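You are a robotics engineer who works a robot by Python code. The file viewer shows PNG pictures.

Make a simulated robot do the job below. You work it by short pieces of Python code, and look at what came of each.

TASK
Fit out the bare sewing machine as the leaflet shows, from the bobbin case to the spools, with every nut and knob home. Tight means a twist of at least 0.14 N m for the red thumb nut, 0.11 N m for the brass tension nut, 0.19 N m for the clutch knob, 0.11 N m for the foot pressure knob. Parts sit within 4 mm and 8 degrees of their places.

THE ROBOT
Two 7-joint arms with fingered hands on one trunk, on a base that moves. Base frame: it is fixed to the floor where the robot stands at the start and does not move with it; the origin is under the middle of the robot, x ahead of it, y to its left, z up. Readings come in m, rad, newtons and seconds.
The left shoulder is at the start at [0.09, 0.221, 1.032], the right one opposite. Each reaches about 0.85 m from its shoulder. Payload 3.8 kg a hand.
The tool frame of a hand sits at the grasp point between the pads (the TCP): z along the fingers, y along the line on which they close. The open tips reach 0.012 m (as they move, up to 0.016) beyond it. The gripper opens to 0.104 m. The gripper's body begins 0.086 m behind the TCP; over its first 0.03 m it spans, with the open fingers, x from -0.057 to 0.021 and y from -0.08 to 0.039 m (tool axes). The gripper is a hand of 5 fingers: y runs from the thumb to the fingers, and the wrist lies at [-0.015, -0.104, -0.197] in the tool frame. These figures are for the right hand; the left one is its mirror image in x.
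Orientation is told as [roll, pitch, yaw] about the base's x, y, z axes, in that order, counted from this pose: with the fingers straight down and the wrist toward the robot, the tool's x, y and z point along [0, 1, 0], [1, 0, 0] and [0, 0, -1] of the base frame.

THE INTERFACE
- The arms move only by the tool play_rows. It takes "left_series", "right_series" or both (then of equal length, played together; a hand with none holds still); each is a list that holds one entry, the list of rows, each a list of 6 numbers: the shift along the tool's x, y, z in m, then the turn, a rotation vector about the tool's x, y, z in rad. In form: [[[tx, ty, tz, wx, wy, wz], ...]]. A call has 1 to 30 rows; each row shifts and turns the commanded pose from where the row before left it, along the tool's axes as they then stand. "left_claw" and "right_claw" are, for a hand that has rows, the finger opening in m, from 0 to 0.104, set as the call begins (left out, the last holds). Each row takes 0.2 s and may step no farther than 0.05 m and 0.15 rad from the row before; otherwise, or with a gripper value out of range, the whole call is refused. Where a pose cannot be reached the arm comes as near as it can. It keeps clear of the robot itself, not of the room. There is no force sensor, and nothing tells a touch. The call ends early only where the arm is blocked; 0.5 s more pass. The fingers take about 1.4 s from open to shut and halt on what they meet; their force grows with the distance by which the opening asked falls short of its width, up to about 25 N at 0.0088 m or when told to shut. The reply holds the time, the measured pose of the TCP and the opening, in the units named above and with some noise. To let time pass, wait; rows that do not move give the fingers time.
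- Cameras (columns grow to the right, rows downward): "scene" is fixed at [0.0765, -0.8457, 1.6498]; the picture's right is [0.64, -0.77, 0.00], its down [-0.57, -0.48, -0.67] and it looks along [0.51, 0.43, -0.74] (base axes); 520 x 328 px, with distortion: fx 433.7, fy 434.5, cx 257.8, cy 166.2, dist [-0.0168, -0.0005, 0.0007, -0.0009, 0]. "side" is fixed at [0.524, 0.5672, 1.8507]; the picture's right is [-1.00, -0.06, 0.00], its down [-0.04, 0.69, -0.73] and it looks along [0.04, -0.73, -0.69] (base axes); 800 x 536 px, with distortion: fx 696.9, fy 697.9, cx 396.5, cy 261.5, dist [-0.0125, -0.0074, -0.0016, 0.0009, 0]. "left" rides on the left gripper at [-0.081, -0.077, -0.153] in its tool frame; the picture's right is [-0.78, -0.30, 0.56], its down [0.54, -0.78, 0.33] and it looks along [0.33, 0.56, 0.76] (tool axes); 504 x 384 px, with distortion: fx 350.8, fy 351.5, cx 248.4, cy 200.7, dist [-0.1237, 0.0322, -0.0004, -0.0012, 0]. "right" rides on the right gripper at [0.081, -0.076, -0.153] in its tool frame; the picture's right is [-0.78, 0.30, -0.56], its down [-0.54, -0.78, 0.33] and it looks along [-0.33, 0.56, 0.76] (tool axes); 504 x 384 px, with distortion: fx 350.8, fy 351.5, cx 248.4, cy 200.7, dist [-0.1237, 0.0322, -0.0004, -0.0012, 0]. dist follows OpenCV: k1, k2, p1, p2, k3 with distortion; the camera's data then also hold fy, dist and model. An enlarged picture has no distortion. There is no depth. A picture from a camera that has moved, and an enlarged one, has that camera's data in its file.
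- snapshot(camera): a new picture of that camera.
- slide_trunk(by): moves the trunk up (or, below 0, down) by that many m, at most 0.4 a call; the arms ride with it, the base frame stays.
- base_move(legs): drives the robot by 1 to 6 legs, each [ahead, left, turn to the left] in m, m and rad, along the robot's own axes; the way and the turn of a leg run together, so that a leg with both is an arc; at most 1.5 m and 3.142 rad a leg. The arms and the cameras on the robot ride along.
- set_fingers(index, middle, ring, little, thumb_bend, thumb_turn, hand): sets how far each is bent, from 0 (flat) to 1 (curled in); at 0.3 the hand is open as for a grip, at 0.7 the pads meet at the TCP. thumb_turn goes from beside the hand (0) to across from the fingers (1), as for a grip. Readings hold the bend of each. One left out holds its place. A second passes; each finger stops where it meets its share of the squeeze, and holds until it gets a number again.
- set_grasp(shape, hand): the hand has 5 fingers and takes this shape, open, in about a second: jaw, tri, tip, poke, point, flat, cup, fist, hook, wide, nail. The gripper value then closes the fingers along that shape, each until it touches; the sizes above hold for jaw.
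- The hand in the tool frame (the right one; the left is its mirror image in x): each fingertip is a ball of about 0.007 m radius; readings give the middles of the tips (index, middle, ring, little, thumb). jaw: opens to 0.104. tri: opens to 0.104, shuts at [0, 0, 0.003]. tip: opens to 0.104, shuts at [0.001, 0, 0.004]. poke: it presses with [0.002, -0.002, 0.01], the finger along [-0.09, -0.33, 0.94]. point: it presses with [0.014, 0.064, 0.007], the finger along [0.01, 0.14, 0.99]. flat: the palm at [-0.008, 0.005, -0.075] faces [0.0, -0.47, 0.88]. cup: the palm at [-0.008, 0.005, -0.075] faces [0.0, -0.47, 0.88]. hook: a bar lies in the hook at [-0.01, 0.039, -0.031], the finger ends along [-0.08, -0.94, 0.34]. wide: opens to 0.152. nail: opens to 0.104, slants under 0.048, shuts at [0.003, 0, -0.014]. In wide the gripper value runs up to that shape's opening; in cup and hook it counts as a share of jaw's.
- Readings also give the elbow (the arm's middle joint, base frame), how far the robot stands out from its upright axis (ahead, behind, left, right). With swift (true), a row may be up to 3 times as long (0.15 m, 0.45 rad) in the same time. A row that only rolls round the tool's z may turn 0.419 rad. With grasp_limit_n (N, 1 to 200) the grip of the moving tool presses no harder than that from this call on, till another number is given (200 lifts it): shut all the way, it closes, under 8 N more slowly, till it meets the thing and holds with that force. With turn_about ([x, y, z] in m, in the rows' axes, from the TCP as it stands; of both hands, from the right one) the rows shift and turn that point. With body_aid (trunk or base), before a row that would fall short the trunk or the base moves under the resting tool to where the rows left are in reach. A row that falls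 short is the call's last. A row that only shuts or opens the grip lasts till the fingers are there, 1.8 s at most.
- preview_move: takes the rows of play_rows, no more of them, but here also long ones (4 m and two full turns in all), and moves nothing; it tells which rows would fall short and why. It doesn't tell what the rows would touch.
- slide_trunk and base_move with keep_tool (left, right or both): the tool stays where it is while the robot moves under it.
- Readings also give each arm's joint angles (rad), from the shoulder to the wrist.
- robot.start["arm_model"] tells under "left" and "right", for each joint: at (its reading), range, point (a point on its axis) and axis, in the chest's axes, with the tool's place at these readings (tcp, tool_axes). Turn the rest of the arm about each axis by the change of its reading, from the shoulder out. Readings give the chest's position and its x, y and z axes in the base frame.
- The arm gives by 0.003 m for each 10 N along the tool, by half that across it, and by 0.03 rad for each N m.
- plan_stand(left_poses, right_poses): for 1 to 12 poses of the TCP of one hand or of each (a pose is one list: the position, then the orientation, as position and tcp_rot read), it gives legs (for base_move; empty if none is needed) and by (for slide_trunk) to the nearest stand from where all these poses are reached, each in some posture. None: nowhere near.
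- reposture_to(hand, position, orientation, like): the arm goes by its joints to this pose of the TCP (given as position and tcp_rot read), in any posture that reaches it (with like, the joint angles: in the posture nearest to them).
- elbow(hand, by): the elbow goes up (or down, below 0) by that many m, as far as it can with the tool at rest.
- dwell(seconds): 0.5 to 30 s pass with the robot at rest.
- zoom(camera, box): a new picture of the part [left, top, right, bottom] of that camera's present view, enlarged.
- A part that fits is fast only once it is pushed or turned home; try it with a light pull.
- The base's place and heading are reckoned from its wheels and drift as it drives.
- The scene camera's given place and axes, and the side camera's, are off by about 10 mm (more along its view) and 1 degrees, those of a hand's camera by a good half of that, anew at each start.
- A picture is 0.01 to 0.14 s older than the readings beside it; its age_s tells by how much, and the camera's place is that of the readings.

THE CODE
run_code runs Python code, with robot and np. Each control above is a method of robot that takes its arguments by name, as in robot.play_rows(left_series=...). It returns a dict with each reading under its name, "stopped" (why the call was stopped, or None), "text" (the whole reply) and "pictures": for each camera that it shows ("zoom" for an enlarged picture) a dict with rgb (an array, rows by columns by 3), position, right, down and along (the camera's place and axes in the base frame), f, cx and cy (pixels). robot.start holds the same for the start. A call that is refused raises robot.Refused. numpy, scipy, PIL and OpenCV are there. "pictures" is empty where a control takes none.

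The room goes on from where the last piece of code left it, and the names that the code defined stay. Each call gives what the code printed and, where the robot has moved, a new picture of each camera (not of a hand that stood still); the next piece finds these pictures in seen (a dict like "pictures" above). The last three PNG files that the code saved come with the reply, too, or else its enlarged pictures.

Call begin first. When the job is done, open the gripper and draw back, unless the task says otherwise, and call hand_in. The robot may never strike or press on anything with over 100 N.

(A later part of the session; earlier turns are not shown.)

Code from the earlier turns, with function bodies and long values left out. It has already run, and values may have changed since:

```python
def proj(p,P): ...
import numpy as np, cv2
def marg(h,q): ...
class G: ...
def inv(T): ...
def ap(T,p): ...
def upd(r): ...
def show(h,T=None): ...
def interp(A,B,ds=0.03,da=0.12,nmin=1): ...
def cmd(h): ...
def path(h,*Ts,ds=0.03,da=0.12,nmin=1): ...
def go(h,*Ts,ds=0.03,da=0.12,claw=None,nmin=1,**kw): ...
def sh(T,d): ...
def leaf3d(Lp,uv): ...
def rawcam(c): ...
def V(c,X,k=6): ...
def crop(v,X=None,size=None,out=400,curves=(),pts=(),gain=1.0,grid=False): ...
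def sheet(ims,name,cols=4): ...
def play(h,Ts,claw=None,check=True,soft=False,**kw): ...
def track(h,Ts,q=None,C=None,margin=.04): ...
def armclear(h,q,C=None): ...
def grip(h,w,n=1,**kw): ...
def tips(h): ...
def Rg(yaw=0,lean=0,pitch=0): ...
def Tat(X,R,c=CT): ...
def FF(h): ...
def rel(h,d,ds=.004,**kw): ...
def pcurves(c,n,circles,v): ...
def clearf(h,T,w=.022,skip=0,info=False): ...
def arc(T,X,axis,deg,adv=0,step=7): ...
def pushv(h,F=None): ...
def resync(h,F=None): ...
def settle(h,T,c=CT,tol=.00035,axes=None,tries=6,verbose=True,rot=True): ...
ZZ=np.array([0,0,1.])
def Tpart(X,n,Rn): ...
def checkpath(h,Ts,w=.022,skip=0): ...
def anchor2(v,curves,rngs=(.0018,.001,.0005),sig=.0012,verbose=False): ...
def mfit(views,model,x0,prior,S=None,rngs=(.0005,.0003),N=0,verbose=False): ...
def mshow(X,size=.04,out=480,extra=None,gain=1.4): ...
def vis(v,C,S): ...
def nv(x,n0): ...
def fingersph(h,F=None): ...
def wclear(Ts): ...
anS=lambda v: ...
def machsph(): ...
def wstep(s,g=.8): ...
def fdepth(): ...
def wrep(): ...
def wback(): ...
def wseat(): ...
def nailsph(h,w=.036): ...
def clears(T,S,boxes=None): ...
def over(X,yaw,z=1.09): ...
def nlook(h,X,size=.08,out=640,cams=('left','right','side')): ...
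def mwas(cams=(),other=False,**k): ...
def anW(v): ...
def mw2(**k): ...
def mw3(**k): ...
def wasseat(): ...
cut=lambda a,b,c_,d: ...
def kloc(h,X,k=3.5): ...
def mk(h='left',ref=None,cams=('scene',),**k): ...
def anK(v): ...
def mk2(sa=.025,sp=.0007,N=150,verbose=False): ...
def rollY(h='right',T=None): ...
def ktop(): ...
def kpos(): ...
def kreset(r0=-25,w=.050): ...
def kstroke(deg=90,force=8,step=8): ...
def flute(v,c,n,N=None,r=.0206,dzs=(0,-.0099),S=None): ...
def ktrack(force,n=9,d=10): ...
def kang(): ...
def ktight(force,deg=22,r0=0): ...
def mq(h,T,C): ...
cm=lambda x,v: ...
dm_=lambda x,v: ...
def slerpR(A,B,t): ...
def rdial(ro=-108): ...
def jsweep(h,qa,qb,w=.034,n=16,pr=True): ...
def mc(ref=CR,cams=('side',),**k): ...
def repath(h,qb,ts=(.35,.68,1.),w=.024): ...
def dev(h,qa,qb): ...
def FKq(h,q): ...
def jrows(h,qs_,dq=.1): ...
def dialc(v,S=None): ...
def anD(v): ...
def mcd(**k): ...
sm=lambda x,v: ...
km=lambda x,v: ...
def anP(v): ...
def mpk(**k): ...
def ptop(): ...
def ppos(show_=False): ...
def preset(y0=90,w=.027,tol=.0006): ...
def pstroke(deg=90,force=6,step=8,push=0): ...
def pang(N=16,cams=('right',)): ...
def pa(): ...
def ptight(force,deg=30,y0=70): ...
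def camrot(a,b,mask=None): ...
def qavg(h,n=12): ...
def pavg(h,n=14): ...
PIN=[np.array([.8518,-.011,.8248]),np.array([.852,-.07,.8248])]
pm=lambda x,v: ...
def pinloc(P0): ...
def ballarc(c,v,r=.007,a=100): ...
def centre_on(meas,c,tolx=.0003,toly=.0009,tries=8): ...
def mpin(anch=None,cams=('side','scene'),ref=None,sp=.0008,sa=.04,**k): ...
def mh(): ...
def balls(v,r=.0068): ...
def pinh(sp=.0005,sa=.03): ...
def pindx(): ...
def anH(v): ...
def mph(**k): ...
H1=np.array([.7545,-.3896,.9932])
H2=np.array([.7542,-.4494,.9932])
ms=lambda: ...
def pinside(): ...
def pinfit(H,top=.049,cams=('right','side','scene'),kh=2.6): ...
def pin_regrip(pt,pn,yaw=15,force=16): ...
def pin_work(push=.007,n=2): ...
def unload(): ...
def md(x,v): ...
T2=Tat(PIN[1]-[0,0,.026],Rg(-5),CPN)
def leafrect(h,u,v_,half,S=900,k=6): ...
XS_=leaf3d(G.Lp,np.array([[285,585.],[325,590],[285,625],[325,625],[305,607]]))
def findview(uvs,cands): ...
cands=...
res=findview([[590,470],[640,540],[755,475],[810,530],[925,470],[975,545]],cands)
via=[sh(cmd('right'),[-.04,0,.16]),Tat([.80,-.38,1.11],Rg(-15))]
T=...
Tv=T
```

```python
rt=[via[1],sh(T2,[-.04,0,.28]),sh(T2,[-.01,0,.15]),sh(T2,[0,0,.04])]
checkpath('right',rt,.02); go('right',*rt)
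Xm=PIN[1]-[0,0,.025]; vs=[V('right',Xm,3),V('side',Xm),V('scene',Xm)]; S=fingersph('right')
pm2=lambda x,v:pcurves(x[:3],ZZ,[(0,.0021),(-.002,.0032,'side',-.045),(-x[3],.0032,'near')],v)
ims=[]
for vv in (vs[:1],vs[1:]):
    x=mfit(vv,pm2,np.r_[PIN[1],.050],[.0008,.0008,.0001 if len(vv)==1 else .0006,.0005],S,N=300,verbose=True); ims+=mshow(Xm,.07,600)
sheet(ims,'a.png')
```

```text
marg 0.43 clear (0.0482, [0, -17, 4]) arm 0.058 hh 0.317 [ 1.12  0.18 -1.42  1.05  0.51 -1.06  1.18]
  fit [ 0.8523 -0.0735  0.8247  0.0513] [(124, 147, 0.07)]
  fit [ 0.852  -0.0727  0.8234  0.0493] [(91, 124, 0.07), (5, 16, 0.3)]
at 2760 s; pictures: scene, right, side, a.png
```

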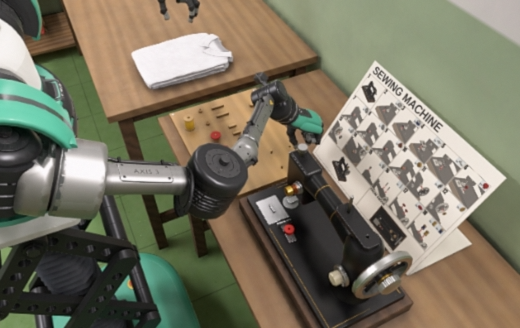

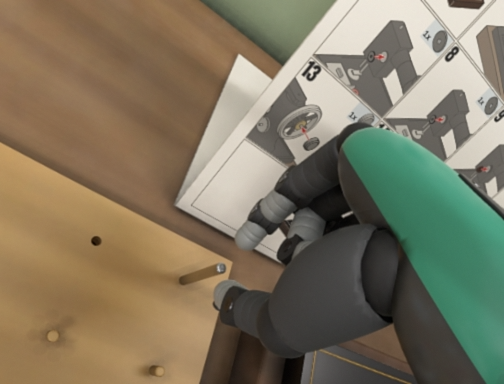

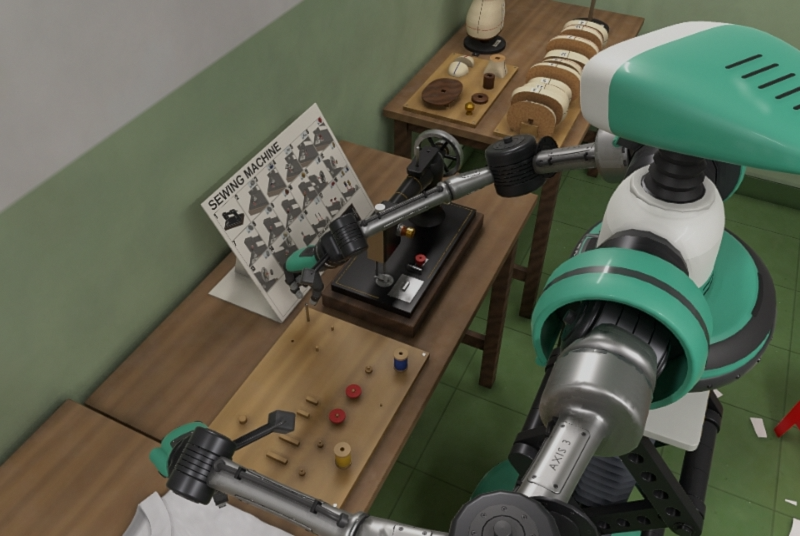

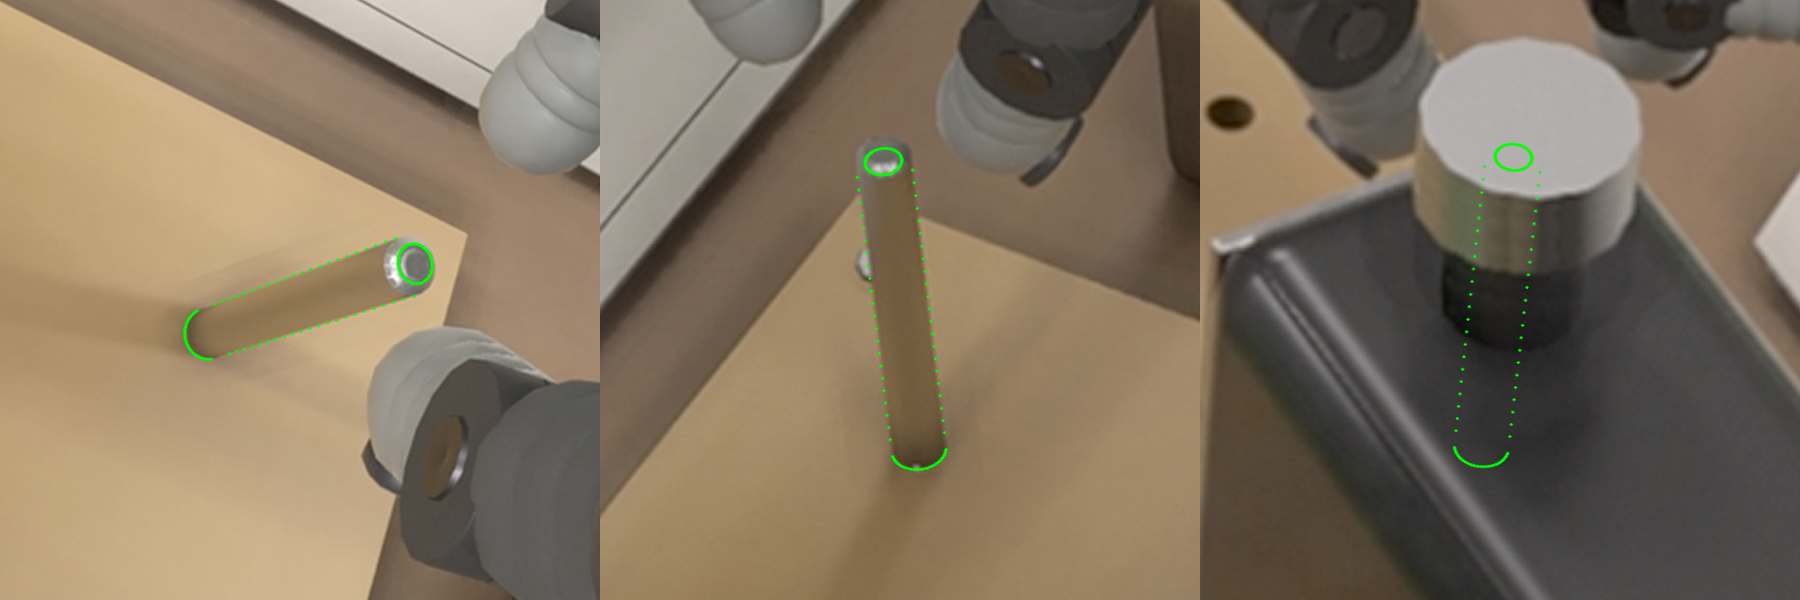

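```python
PIN[1]=np.array([.8518,-.0729,.826]); LP=.034
PINB=[(.025,.0031,'far'),(.024,.0032,'side',-.047),(-.025,.0032,'near')]; PINF=PINB+[(-.028,.0025,'side',-.004),(-.033,.0024,'near')]; PINH=PINB
CPN=np.array([.0011,-.0009,.0033])
T2=Tat(PIN[1]-[0,0,.026],Rg(-5),CPN)
go('right',sh(T2,[0,0,.036]),ds=.004); settle('right',sh(T2,[0,0,.036]),c=CPN,tol=.0008)
go('right',T2,ds=.006); settle('right',T2,c=CPN,tol=.0006,tries=3)
print(armclear('right',np.array(G.r['right_joint angles'])))
def pinloc(P0):
    Xm=P0-[0,0,.026]; v=V('right',Xm,3); S=fingersph('right',v['F'])
    x=mfit([v],lambda x,v:pcurves(np.r_[x[:2],Xm[2]],ZZ,PINB,v),P0[:2],[.001,.001],S,N=300,verbose=True); x=np.r_[x,Xm[2]]
    t=ap(inv(v['F']),x); print('in hand',np.round(t*1000,2)); return x,t,v
ok=centre_on(lambda:pinloc(PIN[1])[1],CPN,tolx=.00035); print(ok)
sheet(mshow(Xm,.07,600)+[crop(V('side',Xm),Xm,.07,600,gain=1.3)],'a.png')
```

```text
settled 2 [ 0.5   0.03 -0.56] [-0.11  0.22 -0.12]
settled 1 [ 0.65 -0.09  0.11] [ 0.28 -0.09 -0.14]
0.04071918610092301
  fit [ 0.8525 -0.0726] [(82, 109, 0.06)]
in hand [ 1.52 -0.84  3.42]
  fit [ 0.8516 -0.0722] [(88, 109, 0.06)]
in hand [ 0.51 -1.37  4.09]
  fit [ 0.852  -0.0733] [(90, 113, 0.05)]
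in hand [ 1.11 -1.16  4.21]
True
at 2765 s; pictures: scene, right, side, a.png
```

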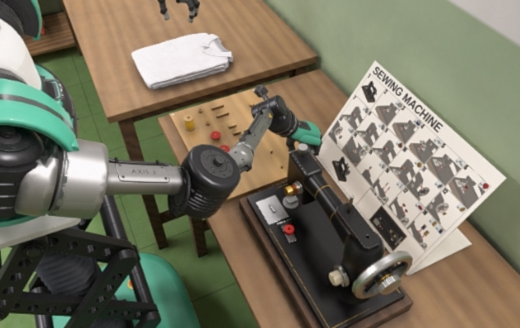

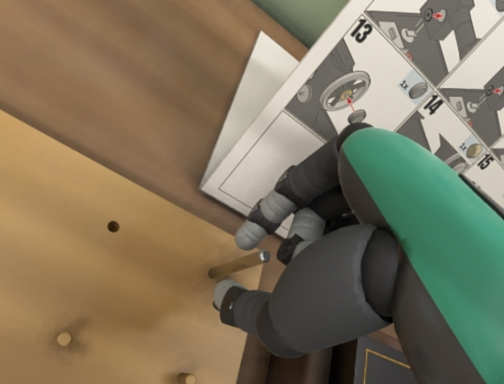

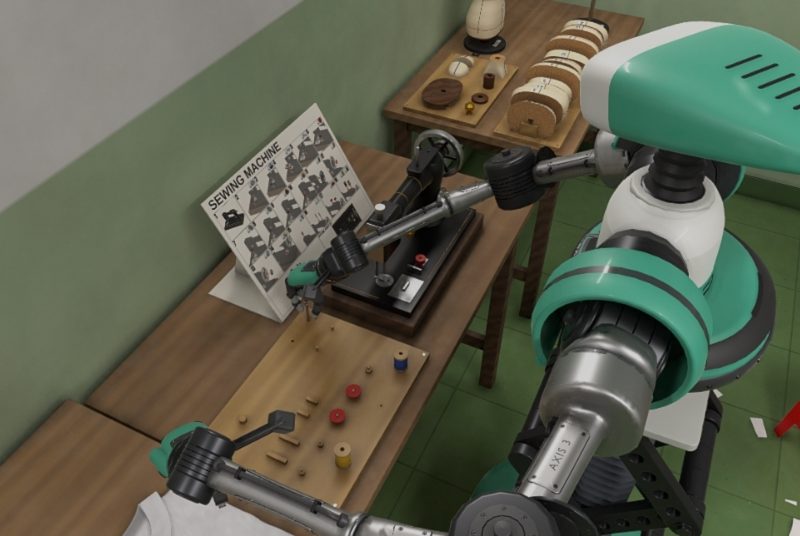

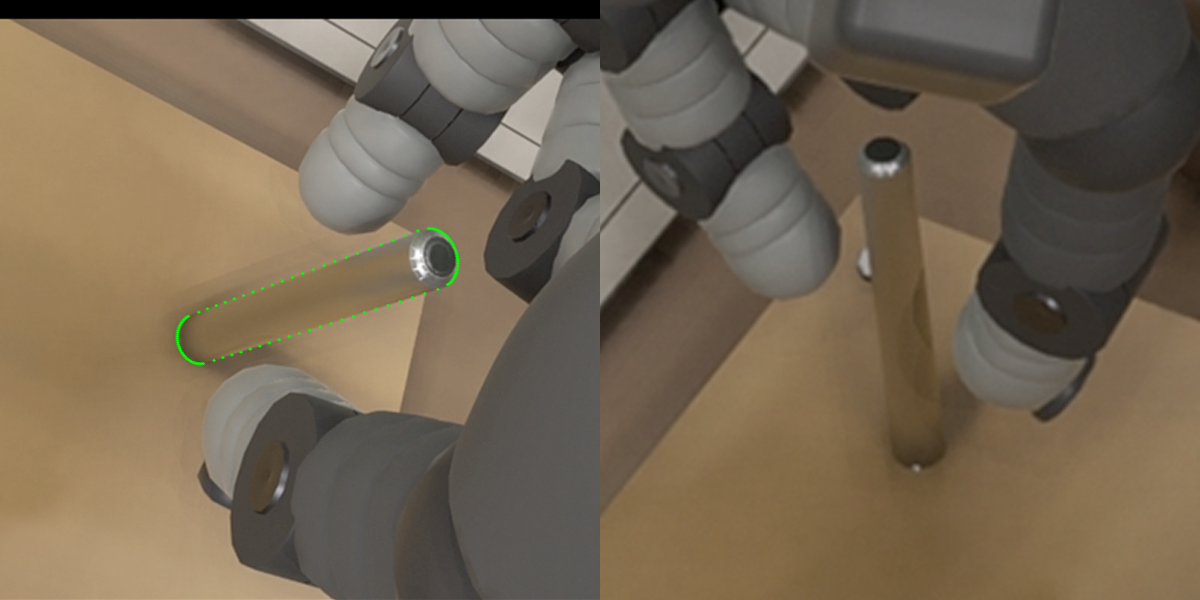

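```python
resync('right'); grip('right',0.0,grasp_limit_n=5); upd(robot.dwell(seconds=.5)); print(G.r['right_grip_width'],tips('right')[0],tips('right')[4])
t=np.array(G.r['right_fingertips']); G.ch=np.array([.0012,(t[0,1]+t[4,1])/2,.004]); G.nh=np.array([0,(G.ch[1]+.0012)/.03,-1.]); G.nh/=np.linalg.norm(G.nh)
c,n=mpin(cams=('side',),ref=PIN[1]-[0,0,.026],sp=.0006,sa=.03,verbose=True); print(np.round(G.nh,3)); ims=mshow(Xm,.07,600); ims.append(pindx()); sheet(ims,'a.png')
```

```text
0.0046 [1.3, 7.4, 4.4] [-0.1, -9.6, 2.8]
  fit [ 0.8536 -0.0749  0.7965  0.0003 -0.0003] [(67, 96, 0.1), (25, 53, 0.16)]
  rel [ 1.79 -2.04 -3.49] n [ 0.017 -0.021  1.   ] inhand [-0.7  0.4  7.4] 0.0046
[-0.014  0.02  -1.   ]
s pin -0.15 index 5.07 thumb -6.09 dx 0.52 [-0.017  0.019 -1.   ] 0.0046 2766.3
at 2766 s; pictures: scene, right, side, a.png
```

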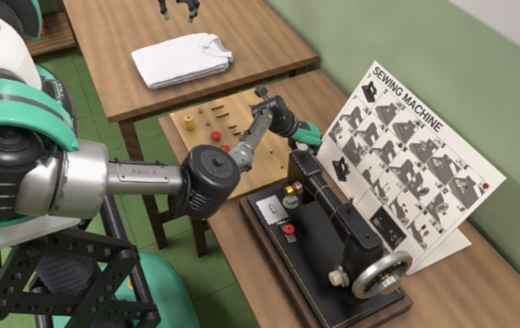

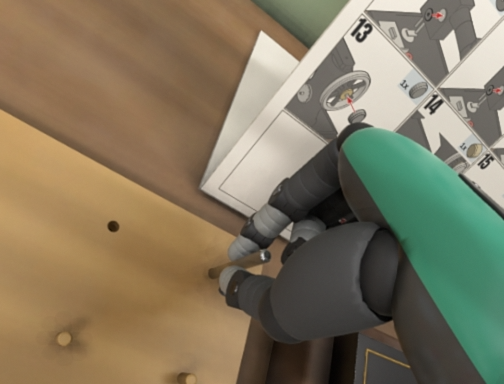

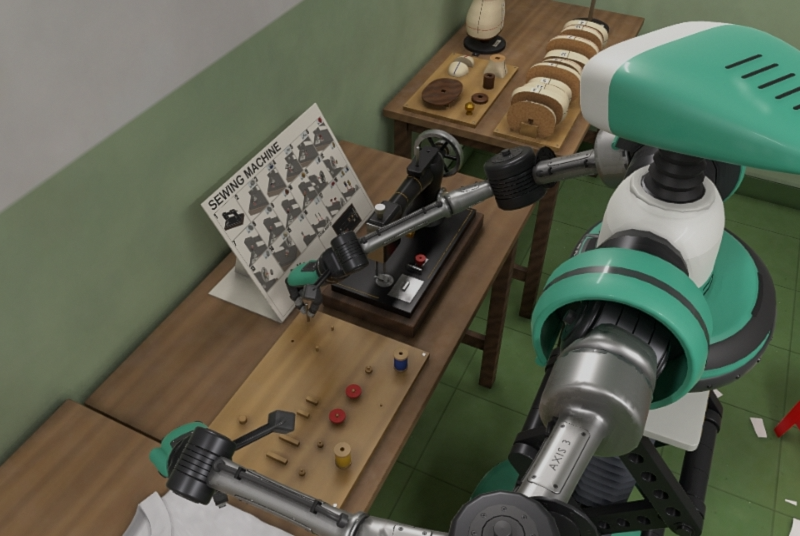

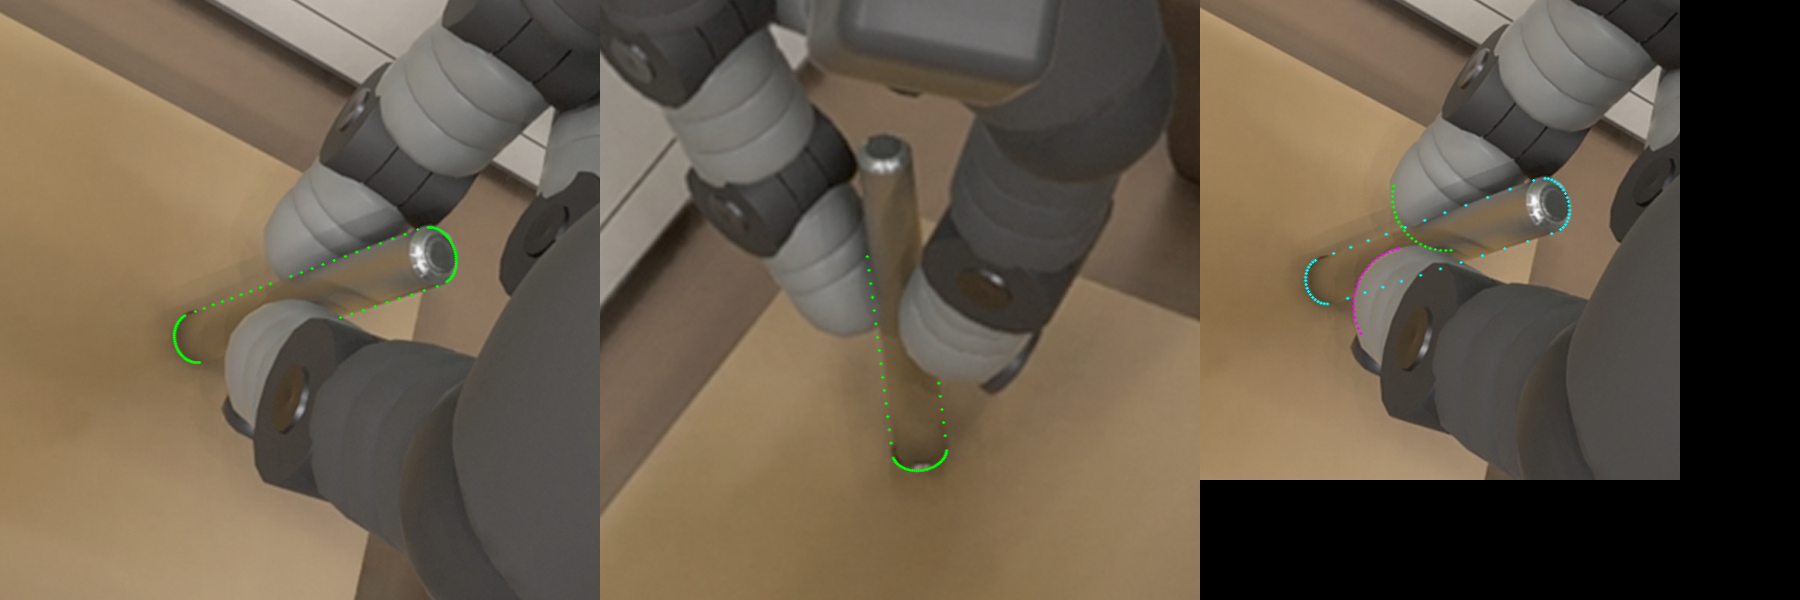

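```python
G.ch=np.array([.0011,-.0011,.0039]); G.nh=np.array([0,.01,-1.]); G.nh/=np.linalg.norm(G.nh)
rel('right',[0,0,.012],ds=.002); PINH=PINF
ims=[pindx()]; upd(robot.dwell(seconds=2.5)); ims.append(pindx()); upd(robot.dwell(seconds=2.5)); ims.append(pindx())
X=ap(FF('right'),G.ch); ims.append(crop(V('side',X),X,.08,480,gain=1.3)); sheet(ims,'a.png')
G.H=H2
Tq=Tpart(H2+[0,0,LP+.012],ZZ,Rg(12,0,-3))
rt=[sh(cmd('right'),[0,0,.05]),sh(cmd('right'),[-.02,0,.2]),Tat([.80,-.14,1.10],Rg(0)),Tat([.77,-.30,1.115],Rg(12)),Tat([.755,-.449,1.115],Rg(12)),sh(Tq,[0,0,.02]),Tq]
checkpath('right',rt,.004)
```

```text
s pin -0.13 index 5.86 thumb -5.60 dx -0.35 [-0.005  0.06  -0.998] 0.0044 2767.9
s pin -0.13 index 5.98 thumb -5.60 dx -0.44 [-0.005  0.06  -0.998] 0.0044 2770.4
s pin 0.81 index 5.49 thumb -4.93 dx 0.73 [-0.002  0.06  -0.998] 0.0033 2772.9
marg 0.46 clear (0.0365, [0, -9, 4]) arm 0.057 hh 0.318 [ 1.07  1.4  -0.99  1.77  1.39 -0.97  0.16]
at 2773 s; pictures: scene, right, side, a.png
```

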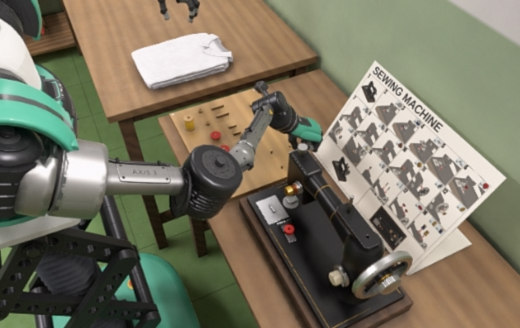

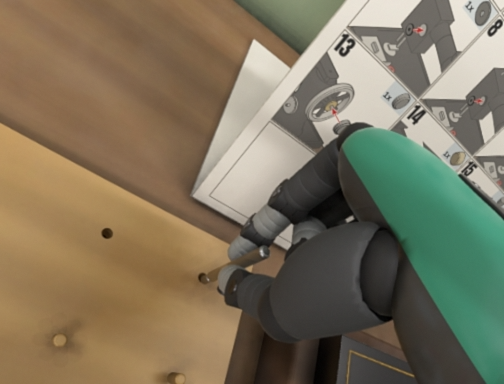

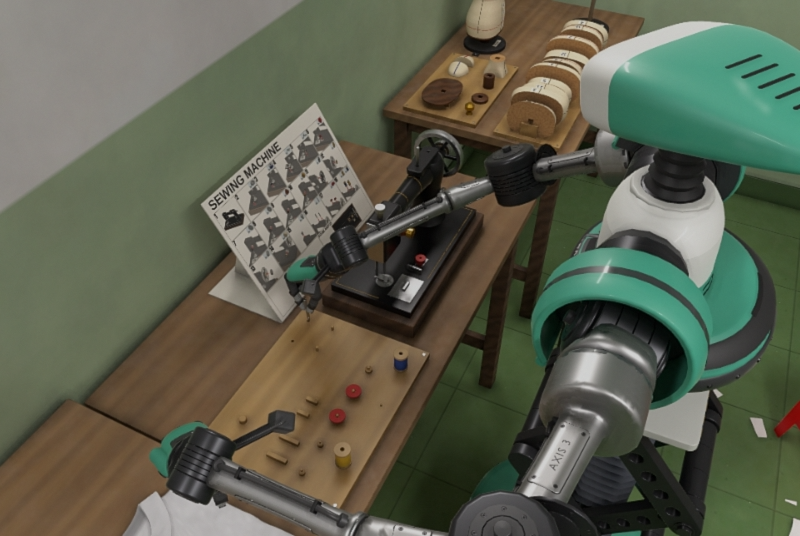

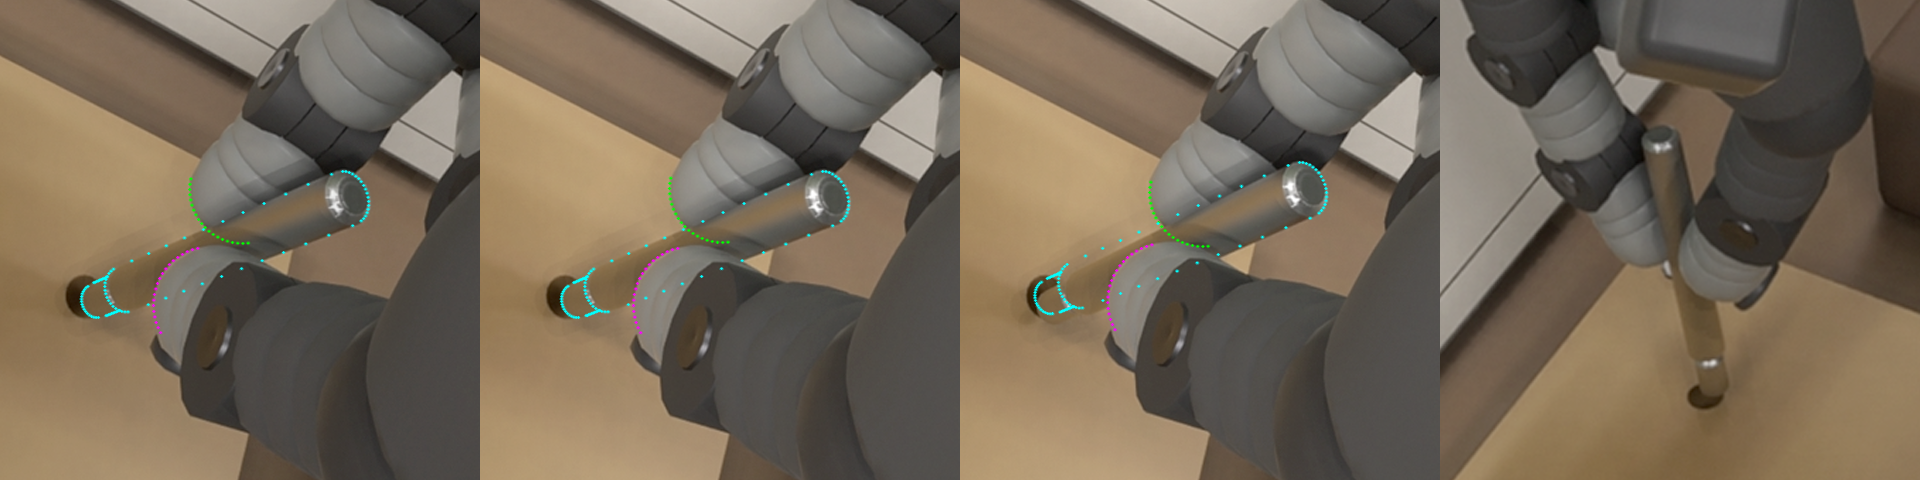

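```python
G.ch=np.array([.0015,-.0005,.0037]); G.nh=np.array([0,.06,-.998])
def pins_():
    v=V('right',ap(FF('right'),[0,0,.003]),3.0); F=v['F']; S=fingersph('right',F); n0=F[:3,:3]@G.nh
    x=mfit([v],lambda x,v:pcurves(x[:3],nv(x,n0),PINH,v),np.r_[ap(F,G.ch),0,0],[.0004]*3+[.0004]*2,S,N=200); t=ap(inv(F),x[:3]); s=.68*t[0]+.73*t[1]; print('s',round(s*1000,2)); return s
s0=pins_(); upd(robot.dwell(seconds=2.5)); s1=pins_()
if abs(s1-s0)<.0005 and s1<.0016:
    Tq=Tpart(H2+[0,0,LP+.012],ZZ,Rg(12)); rt[-2:]=[sh(Tq,[0,0,.02]),Tq]
    go('right',*rt,ds=.025)
    p=mph(sp=.0007,sa=.05,verbose=True)
    sheet(mshow(H2+[0,0,.025],.085,640,extra=anH),'a.png',3)
else: sheet([pindx()],'a.png')
```

```text
s 0.03
s -0.16
  fit [ 0.755  -0.4509  1.0374  0.0001  0.0003] [(159, 182, 0.06), (84, 168, 0.15), (6, 28, 0.46)]
  rel [ 0.77 -1.5  44.16] n [0.006 0.013 1.   ] inhand [ 1.  -1.4  4.7] 0.0036
      tip [ 0.57 -1.94 10.16] nh [ 0.013  0.069 -0.998]
at 2782 s; pictures: scene, right, side, a.png
```

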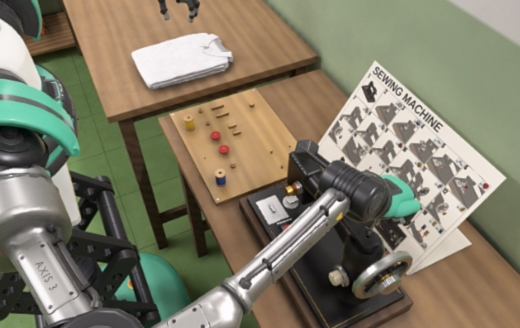

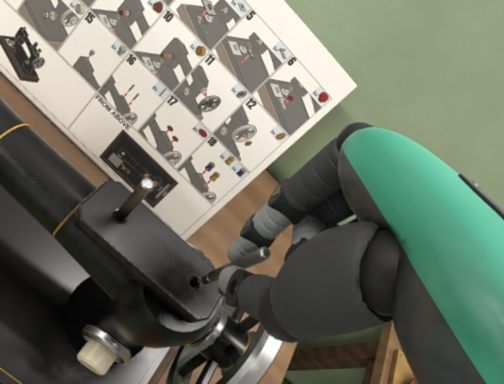

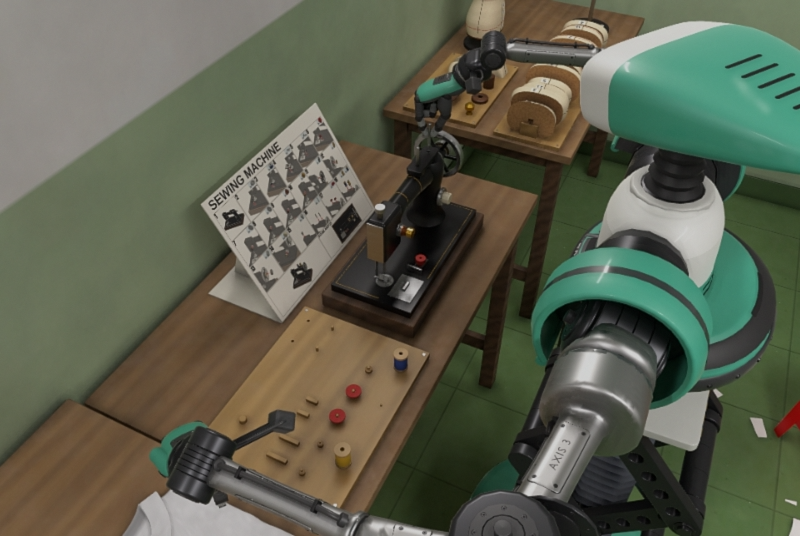

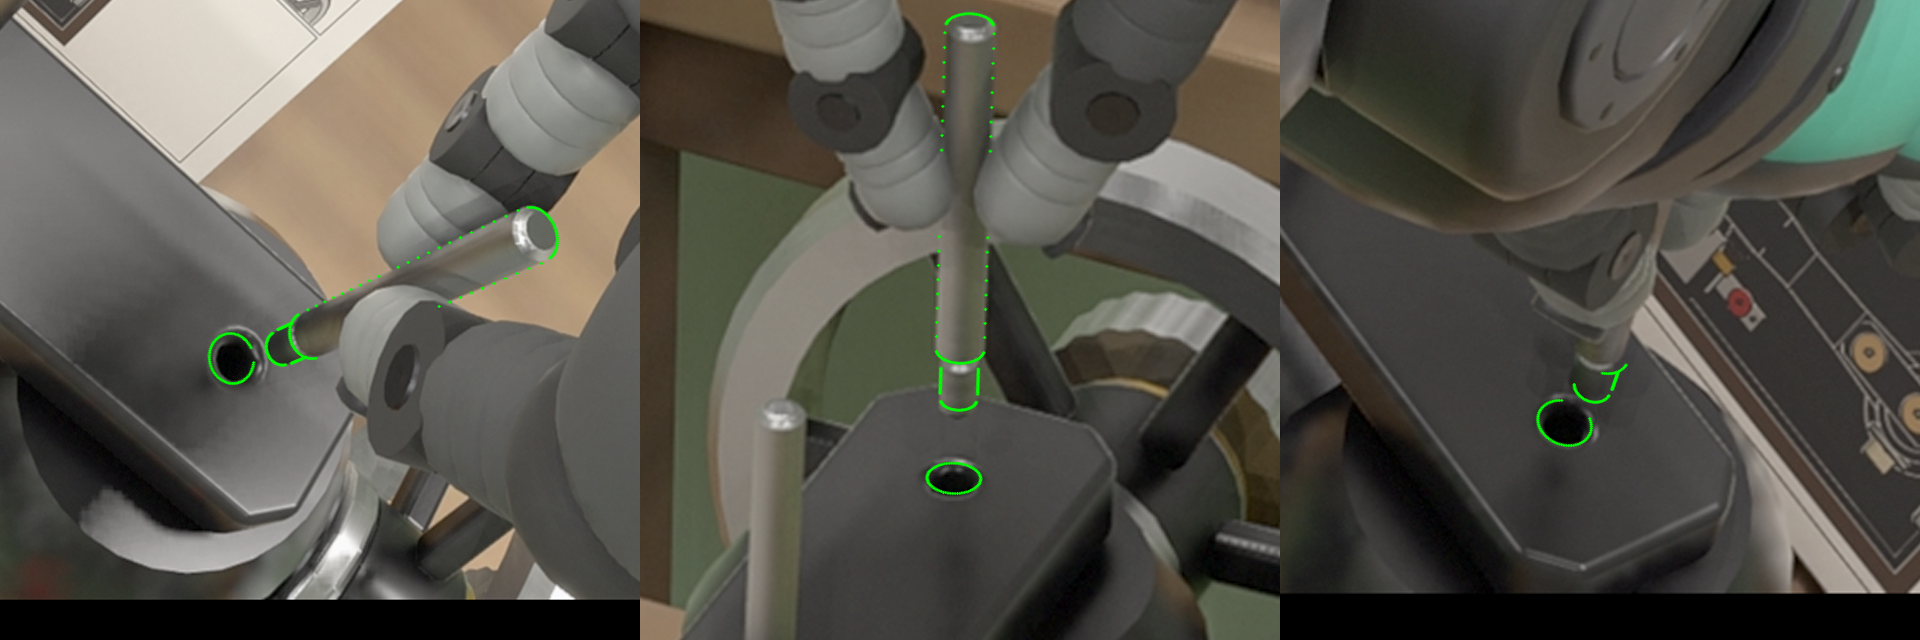

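```python
rel('right',[-.0003,.0013,-.0065],ds=.002)
G.ch=np.array([.0012,-.0012,.004])
p=mph(anch=anH,verbose=True); sheet(mshow(H2+[0,0,.007],.035,620,extra=anH),'a.png',3)
```

```text
anch right [-0.87  0.62 -0.62] 23 46
  fit [ 0.7543 -0.449   1.0311  0.     -0.    ] [(125, 167, 0.07), (50, 169, 0.31), (16, 53, 0.31)]
  rel [ 0.06  0.38 37.87] n [0.007 0.012 1.   ] inhand [ 1.2 -1.5  4.5] 0.0036
      tip [-0.17 -0.01  3.88] nh [ 0.012  0.07  -0.997]
at 2784 s; pictures: scene, right, side, a.png
```

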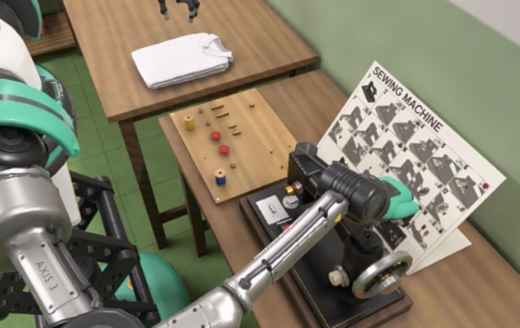

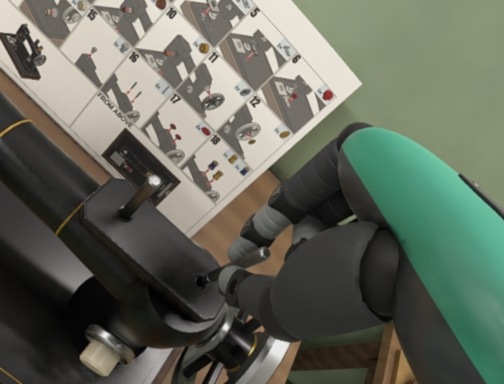

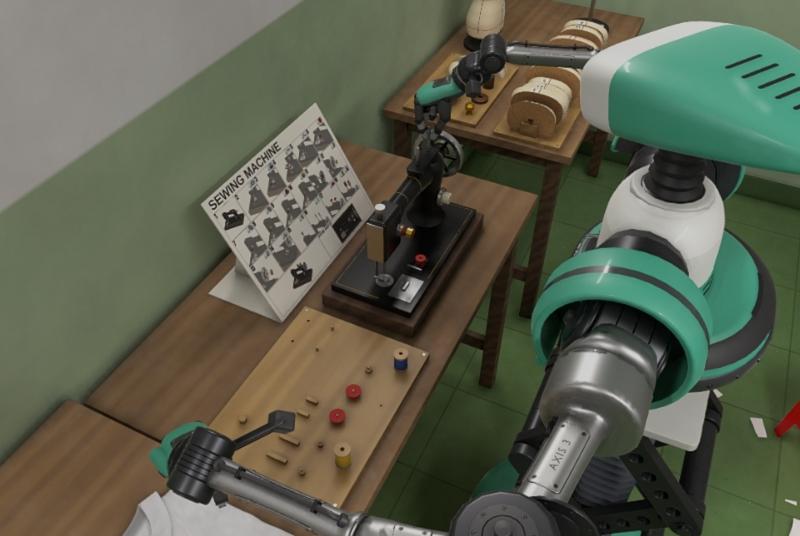

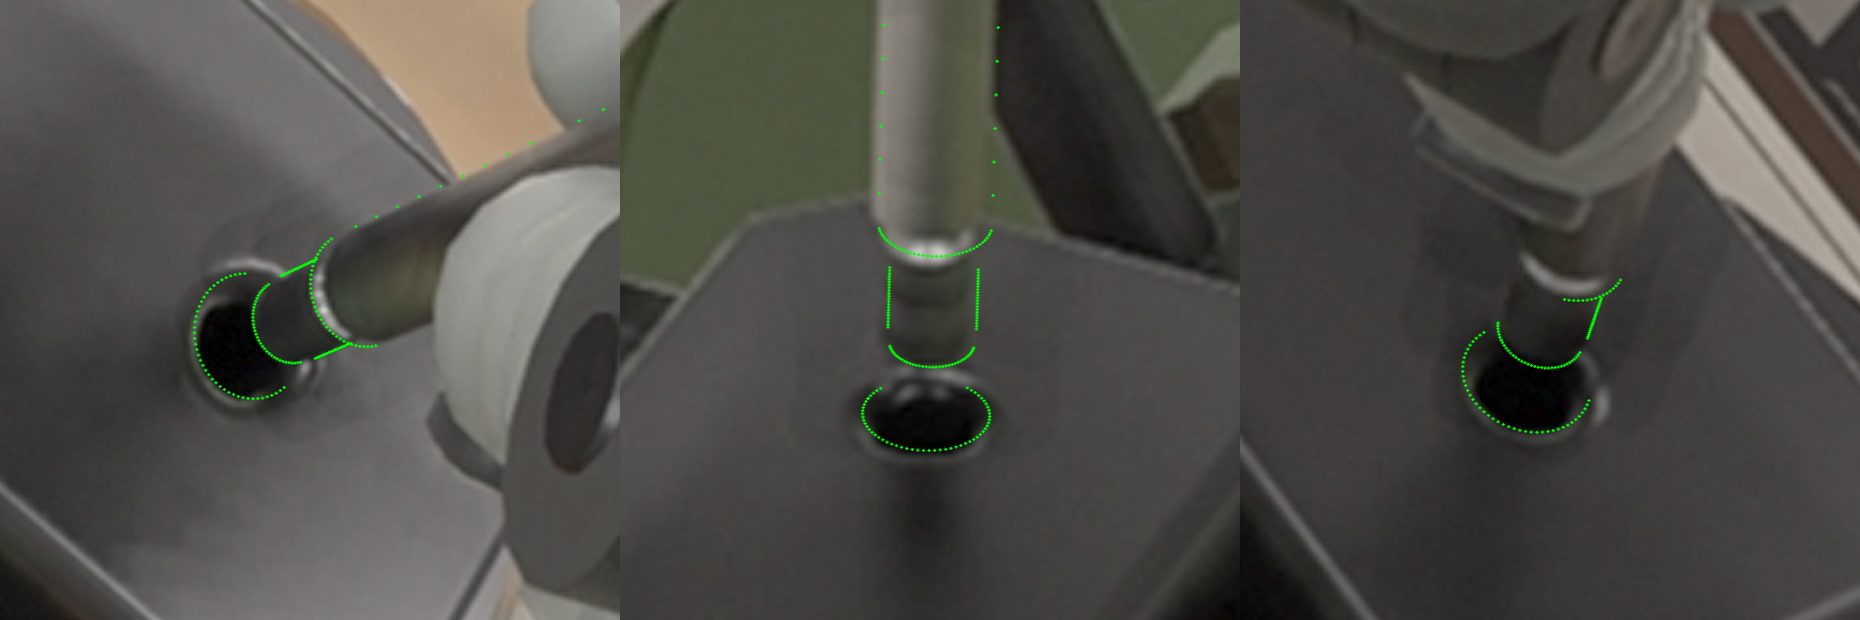

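```python
def strip(v,H,z0,z1,sc=14000,w=.006):
    d=v['position']-H; d[2]=0; d/=np.linalg.norm(d); e=np.cross(ZZ,d)
    zs=np.arange(z1,z0,-1/sc); us=np.arange(-w,w,1/sc); U,Z=np.meshgrid(us,zs)
    q=proj(v,H+U.reshape(-1,1)*e+Z.reshape(-1,1)*ZZ).astype(np.float32).reshape(*U.shape,2)
    im=cv2.remap(v['rgb'],q[...,0],q[...,1],cv2.INTER_CUBIC); im=np.ascontiguousarray((255*(im/255.)**.6).astype(np.uint8))
    for z in range(int(z0*1000)+1,int(z1*1000)):
        y=int((z1-z/1000)*sc); cv2.line(im,(0,y),(18 if z%5==0 else 9,y),(0,255,0),1)
        if z%5==0: cv2.putText(im,str(z),(20,y+4),0,.4,(0,255,0))
    return im
v=V('side',H2+[0,0,.03]); dv=v['position']-H2; print('tan el',dv[2]/np.hypot(*dv[:2]))
sheet([strip(v,H2,-.008,.07,w=.008),strip(v,H1,-.008,.07,w=.008)],'a.png')
```

```text
tan el 0.6754803548064189
at 2784 s; pictures: a.png
```

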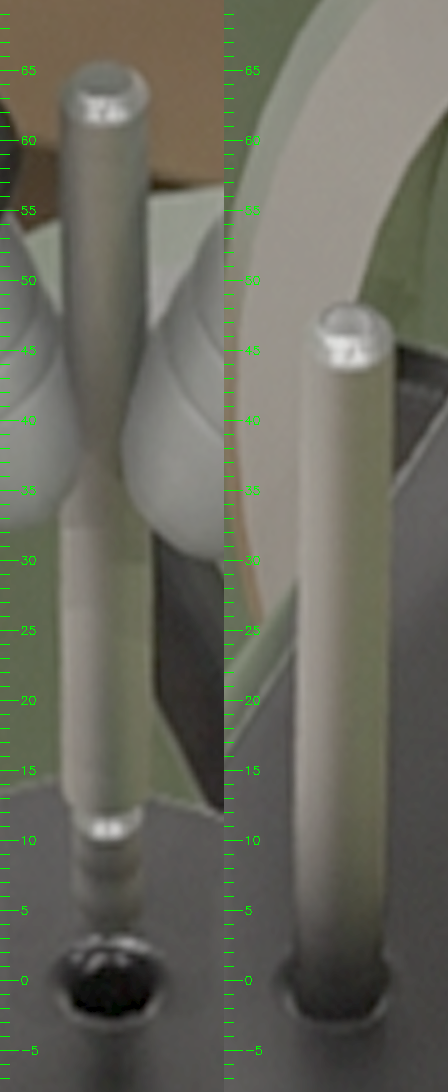

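```python
PINB=[(.025,.0031,'far'),(.024,.0032,'side',-.047),(-.0247,.0032,'near')]; PINF=PINB+[(-.028,.0025,'side',-.004),(-.033,.0024,'near')]; PINH=PINF
rel('right',[0,0,-.003],ds=.001); p=ms()
PINH=PINB
if np.linalg.norm((p-H2)[:2])<.0012:
    rel('right',np.r_[(H2-G.c)[:2]*.7,-.003],ds=.001); p=ms(); print(np.round(pushv('right')*1000,1))
pinside(); sheet(mshow(H2+[0,0,.02],.07,600),'a.png',3)
```

```text
rel [ 0.36  0.54 34.7 ] n [ 0.009 -0.014  1.   ] inhand [ 1.7 -1.8  5. ] 0.0036
      tip [0.05 1.   0.71] nh [-0.014  0.067 -0.998]
  rel [ 0.22 -0.09 32.01] n [-0.032  0.07   0.997] inhand [ 1.3 -2.2  6.3] 0.0036
      tip [ 1.32 -2.46 -1.89] nh [ 0.076  0.045 -0.996]
[-0.  -0.1 -1.6]
  side: glint z 58.67 dx 0.15 tilt -0.003
at 2786 s; pictures: scene, right, side, a.png
```

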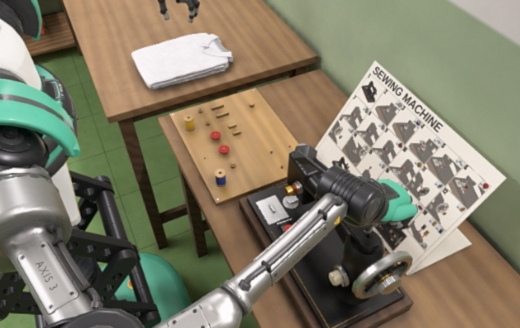

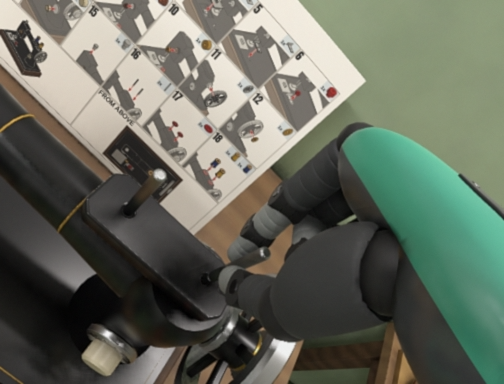

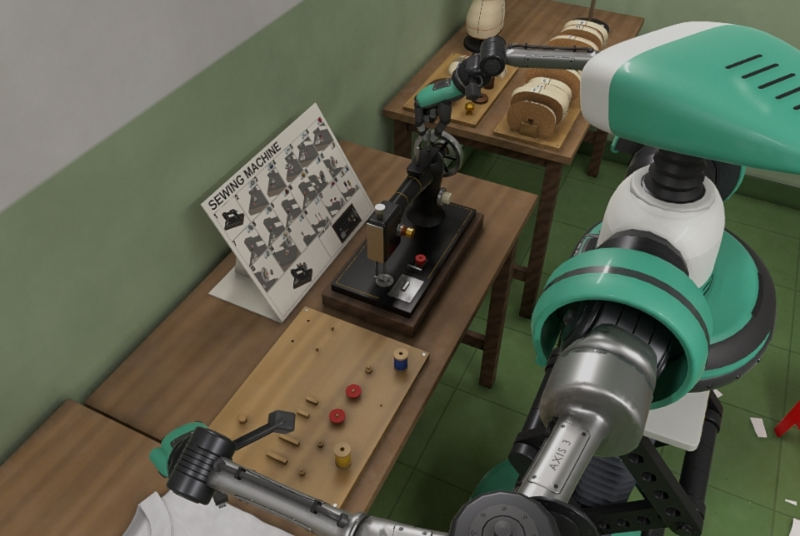

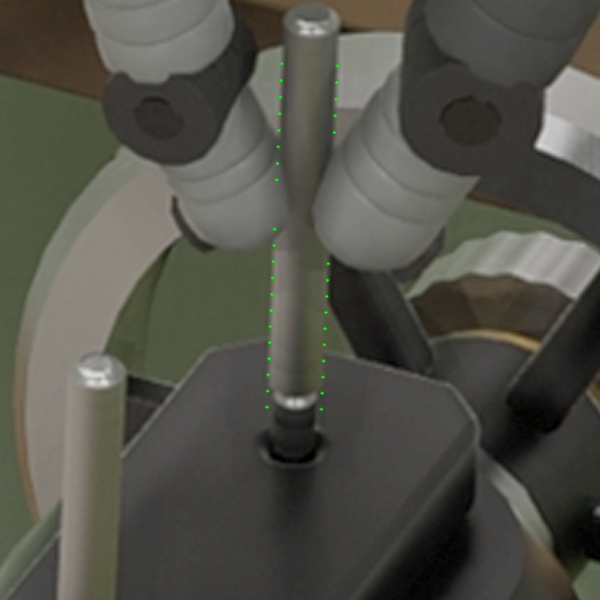

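```python
PINT=[(0,.0021),(-.001,.0031,'far'),(-.002,.0032,'side',-.045)]
def pinfit(H,top=.052,cams=('right','side'),kh=2.6,n0=(0,0),st=.0008,sn=.0004,verbose=False):
    X=H+[0,0,.028]; vs=[V(c,X,kh if c=='right' else 6) for c in cams]; S=fingersph('right')
    G.H=H; an=lambda v:pcurves(H,ZZ,[(0,.0039,'near')],v)
    vs=[anchor2(v,an(v),verbose=verbose) for v in vs]
    def md(x,v):
        n=nv(np.r_[0,0,0,x[1:3]],ZZ); return pcurves(H+n*x[0],n,PINT,v)
    x=mfit(vs,md,[top,0,0],[st,sn,sn],S,N=300,verbose=verbose); n=nv(np.r_[0,0,0,x[1:3]],ZZ)
    print('top',round(x[0]*1000,2),'n',np.round(n,3)); return H+n*x[0],n
pt,pn=pinfit(H2,.0587,verbose=True); sheet(mshow(H2+[0,0,.028],.07,640),'a.png',3)
```

```text
anch right [-1.06  1.52 -1.02] 22 37
  fit [0.0573 0.0005 0.0003] [(101, 133, 0.09), (36, 118, 0.3)]
top 57.32 n [0.023 0.017 1.   ]
at 2786 s; pictures: a.png
```

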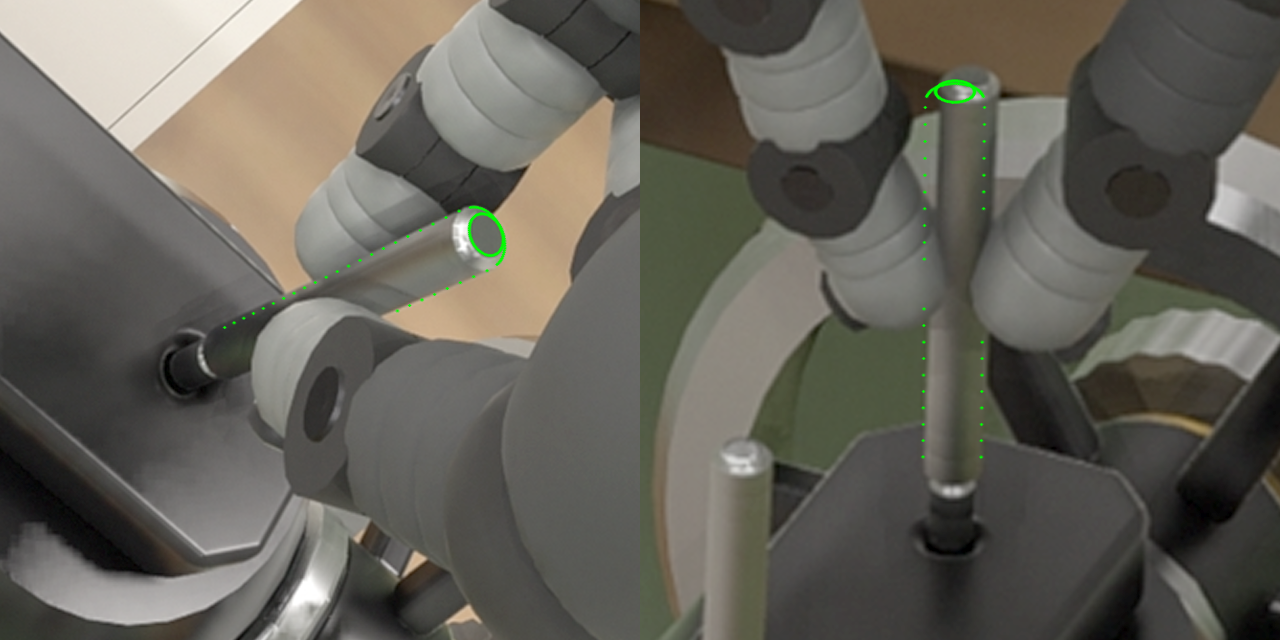

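```python
def glints(H,lo=(-.0035,.008),hi=(.043,.060)):
    v=V('side',H+[0,0,.028]); G.pinv=v; g=cv2.cvtColor(v['rgb'],cv2.COLOR_RGB2GRAY).astype(np.float32)
    d=v['position']-H; d[2]=0; d/=np.linalg.norm(d); e=np.cross(ZZ,d); out=[]
    for (z0,z1),w in ((lo,.0012),(hi,.0035)):
        U,Z=np.meshgrid(np.arange(-w,w,.0001),np.arange(z0,z1,.0001)); q=proj(v,H+U.reshape(-1,1)*e+Z.reshape(-1,1)*ZZ).astype(np.float32).reshape(*U.shape,2)
        im=cv2.GaussianBlur(cv2.remap(g,q[...,0],q[...,1],cv2.INTER_CUBIC),(0,0),sigmaX=6,sigmaY=2); wt=np.maximum(0,im-(im.max()*.85+np.median(im)*.15))
        out.append(((Z*wt).sum()/wt.sum()*1000,(U*wt).sum()/wt.sum()*1000,im.max()))
    print('  top by stub %.2f (%.0f)  by top glint %.2f  lean %.2f'%(out[0][0]+53.7,out[0][2],out[1][0]+2.1,out[1][1]-out[0][1])); return out[0][0]+53.7,out[1][0]+2.1,out[0][2]
glints(H2)
resync('right'); grip('right',0.0,grasp_limit_n=12); glints(H2); ims=[strip(G.pinv,H2,-.006,.063,9000,.012)]
CPN=np.array([.0014,-.0008,.003])
def work(H,push,tw=14):
    pv=pushv('right'); dz=np.clip(-push-pv[2],-.007,.007)
    play('right',[sh(cmd('right'),[0,0,dz*s]) for s in (.5,1)],check=False)
    ax=ap(cmd('right'),CPN); T=cmd('right'); A=arc(T,ax,ZZ,tw,0,5)
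    play('right',A+A[-2::-1]+[T]); z=glints(H); print('     ',np.round(pushv('right')*1000,1),tips('right')[0],tips('right')[4]); return z
for k in range(6):
    z=work(H2,.004); ims.append(strip(G.pinv,H2,-.006,.063,9000,.012))
    if z[0]<53.5: break
sheet(ims,'a.png',8)
```

```text
top by stub 59.46 (151)  by top glint 58.77  lean -0.04
  top by stub 59.14 (156)  by top glint 58.62  lean -0.24
  top by stub 57.77 (158)  by top glint 58.34  lean -0.35
      [-0.9  1.4 -2. ] [2.3, 5.8, 3.9] [-0.1, -8.4, 2.0]
  top by stub 56.21 (156)  by top glint 54.88  lean 0.42
      [ 1.  -1.2 -2.1] [1.3, 6.2, 3.4] [-0.2, -8.7, 2.6]
  top by stub 55.64 (163)  by top glint 54.63  lean -2.09
      [-0.  -1.2 -3.1] [2.1, 5.9, 3.8] [-0.7, -9.6, 2.5]
  top by stub 55.06 (173)  by top glint 53.16  lean -1.43
      [-0.6 -1.7 -3. ] [1.0, 7.3, 4.4] [0.3, -8.6, 3.5]
  top by stub 54.38 (165)  by top glint 51.77  lean -0.77
      [ 0.3 -1.4 -2.9] [1.0, 7.3, 4.4] [1.0, -8.5, 2.4]
  top by stub 52.90 (165)  by top glint 50.14  lean -1.22
      [-0.2 -0.6 -2.8] [1.0, 7.3, 4.4] [1.0, -8.5, 2.4]
at 2800 s; pictures: scene, right, side, a.png
```

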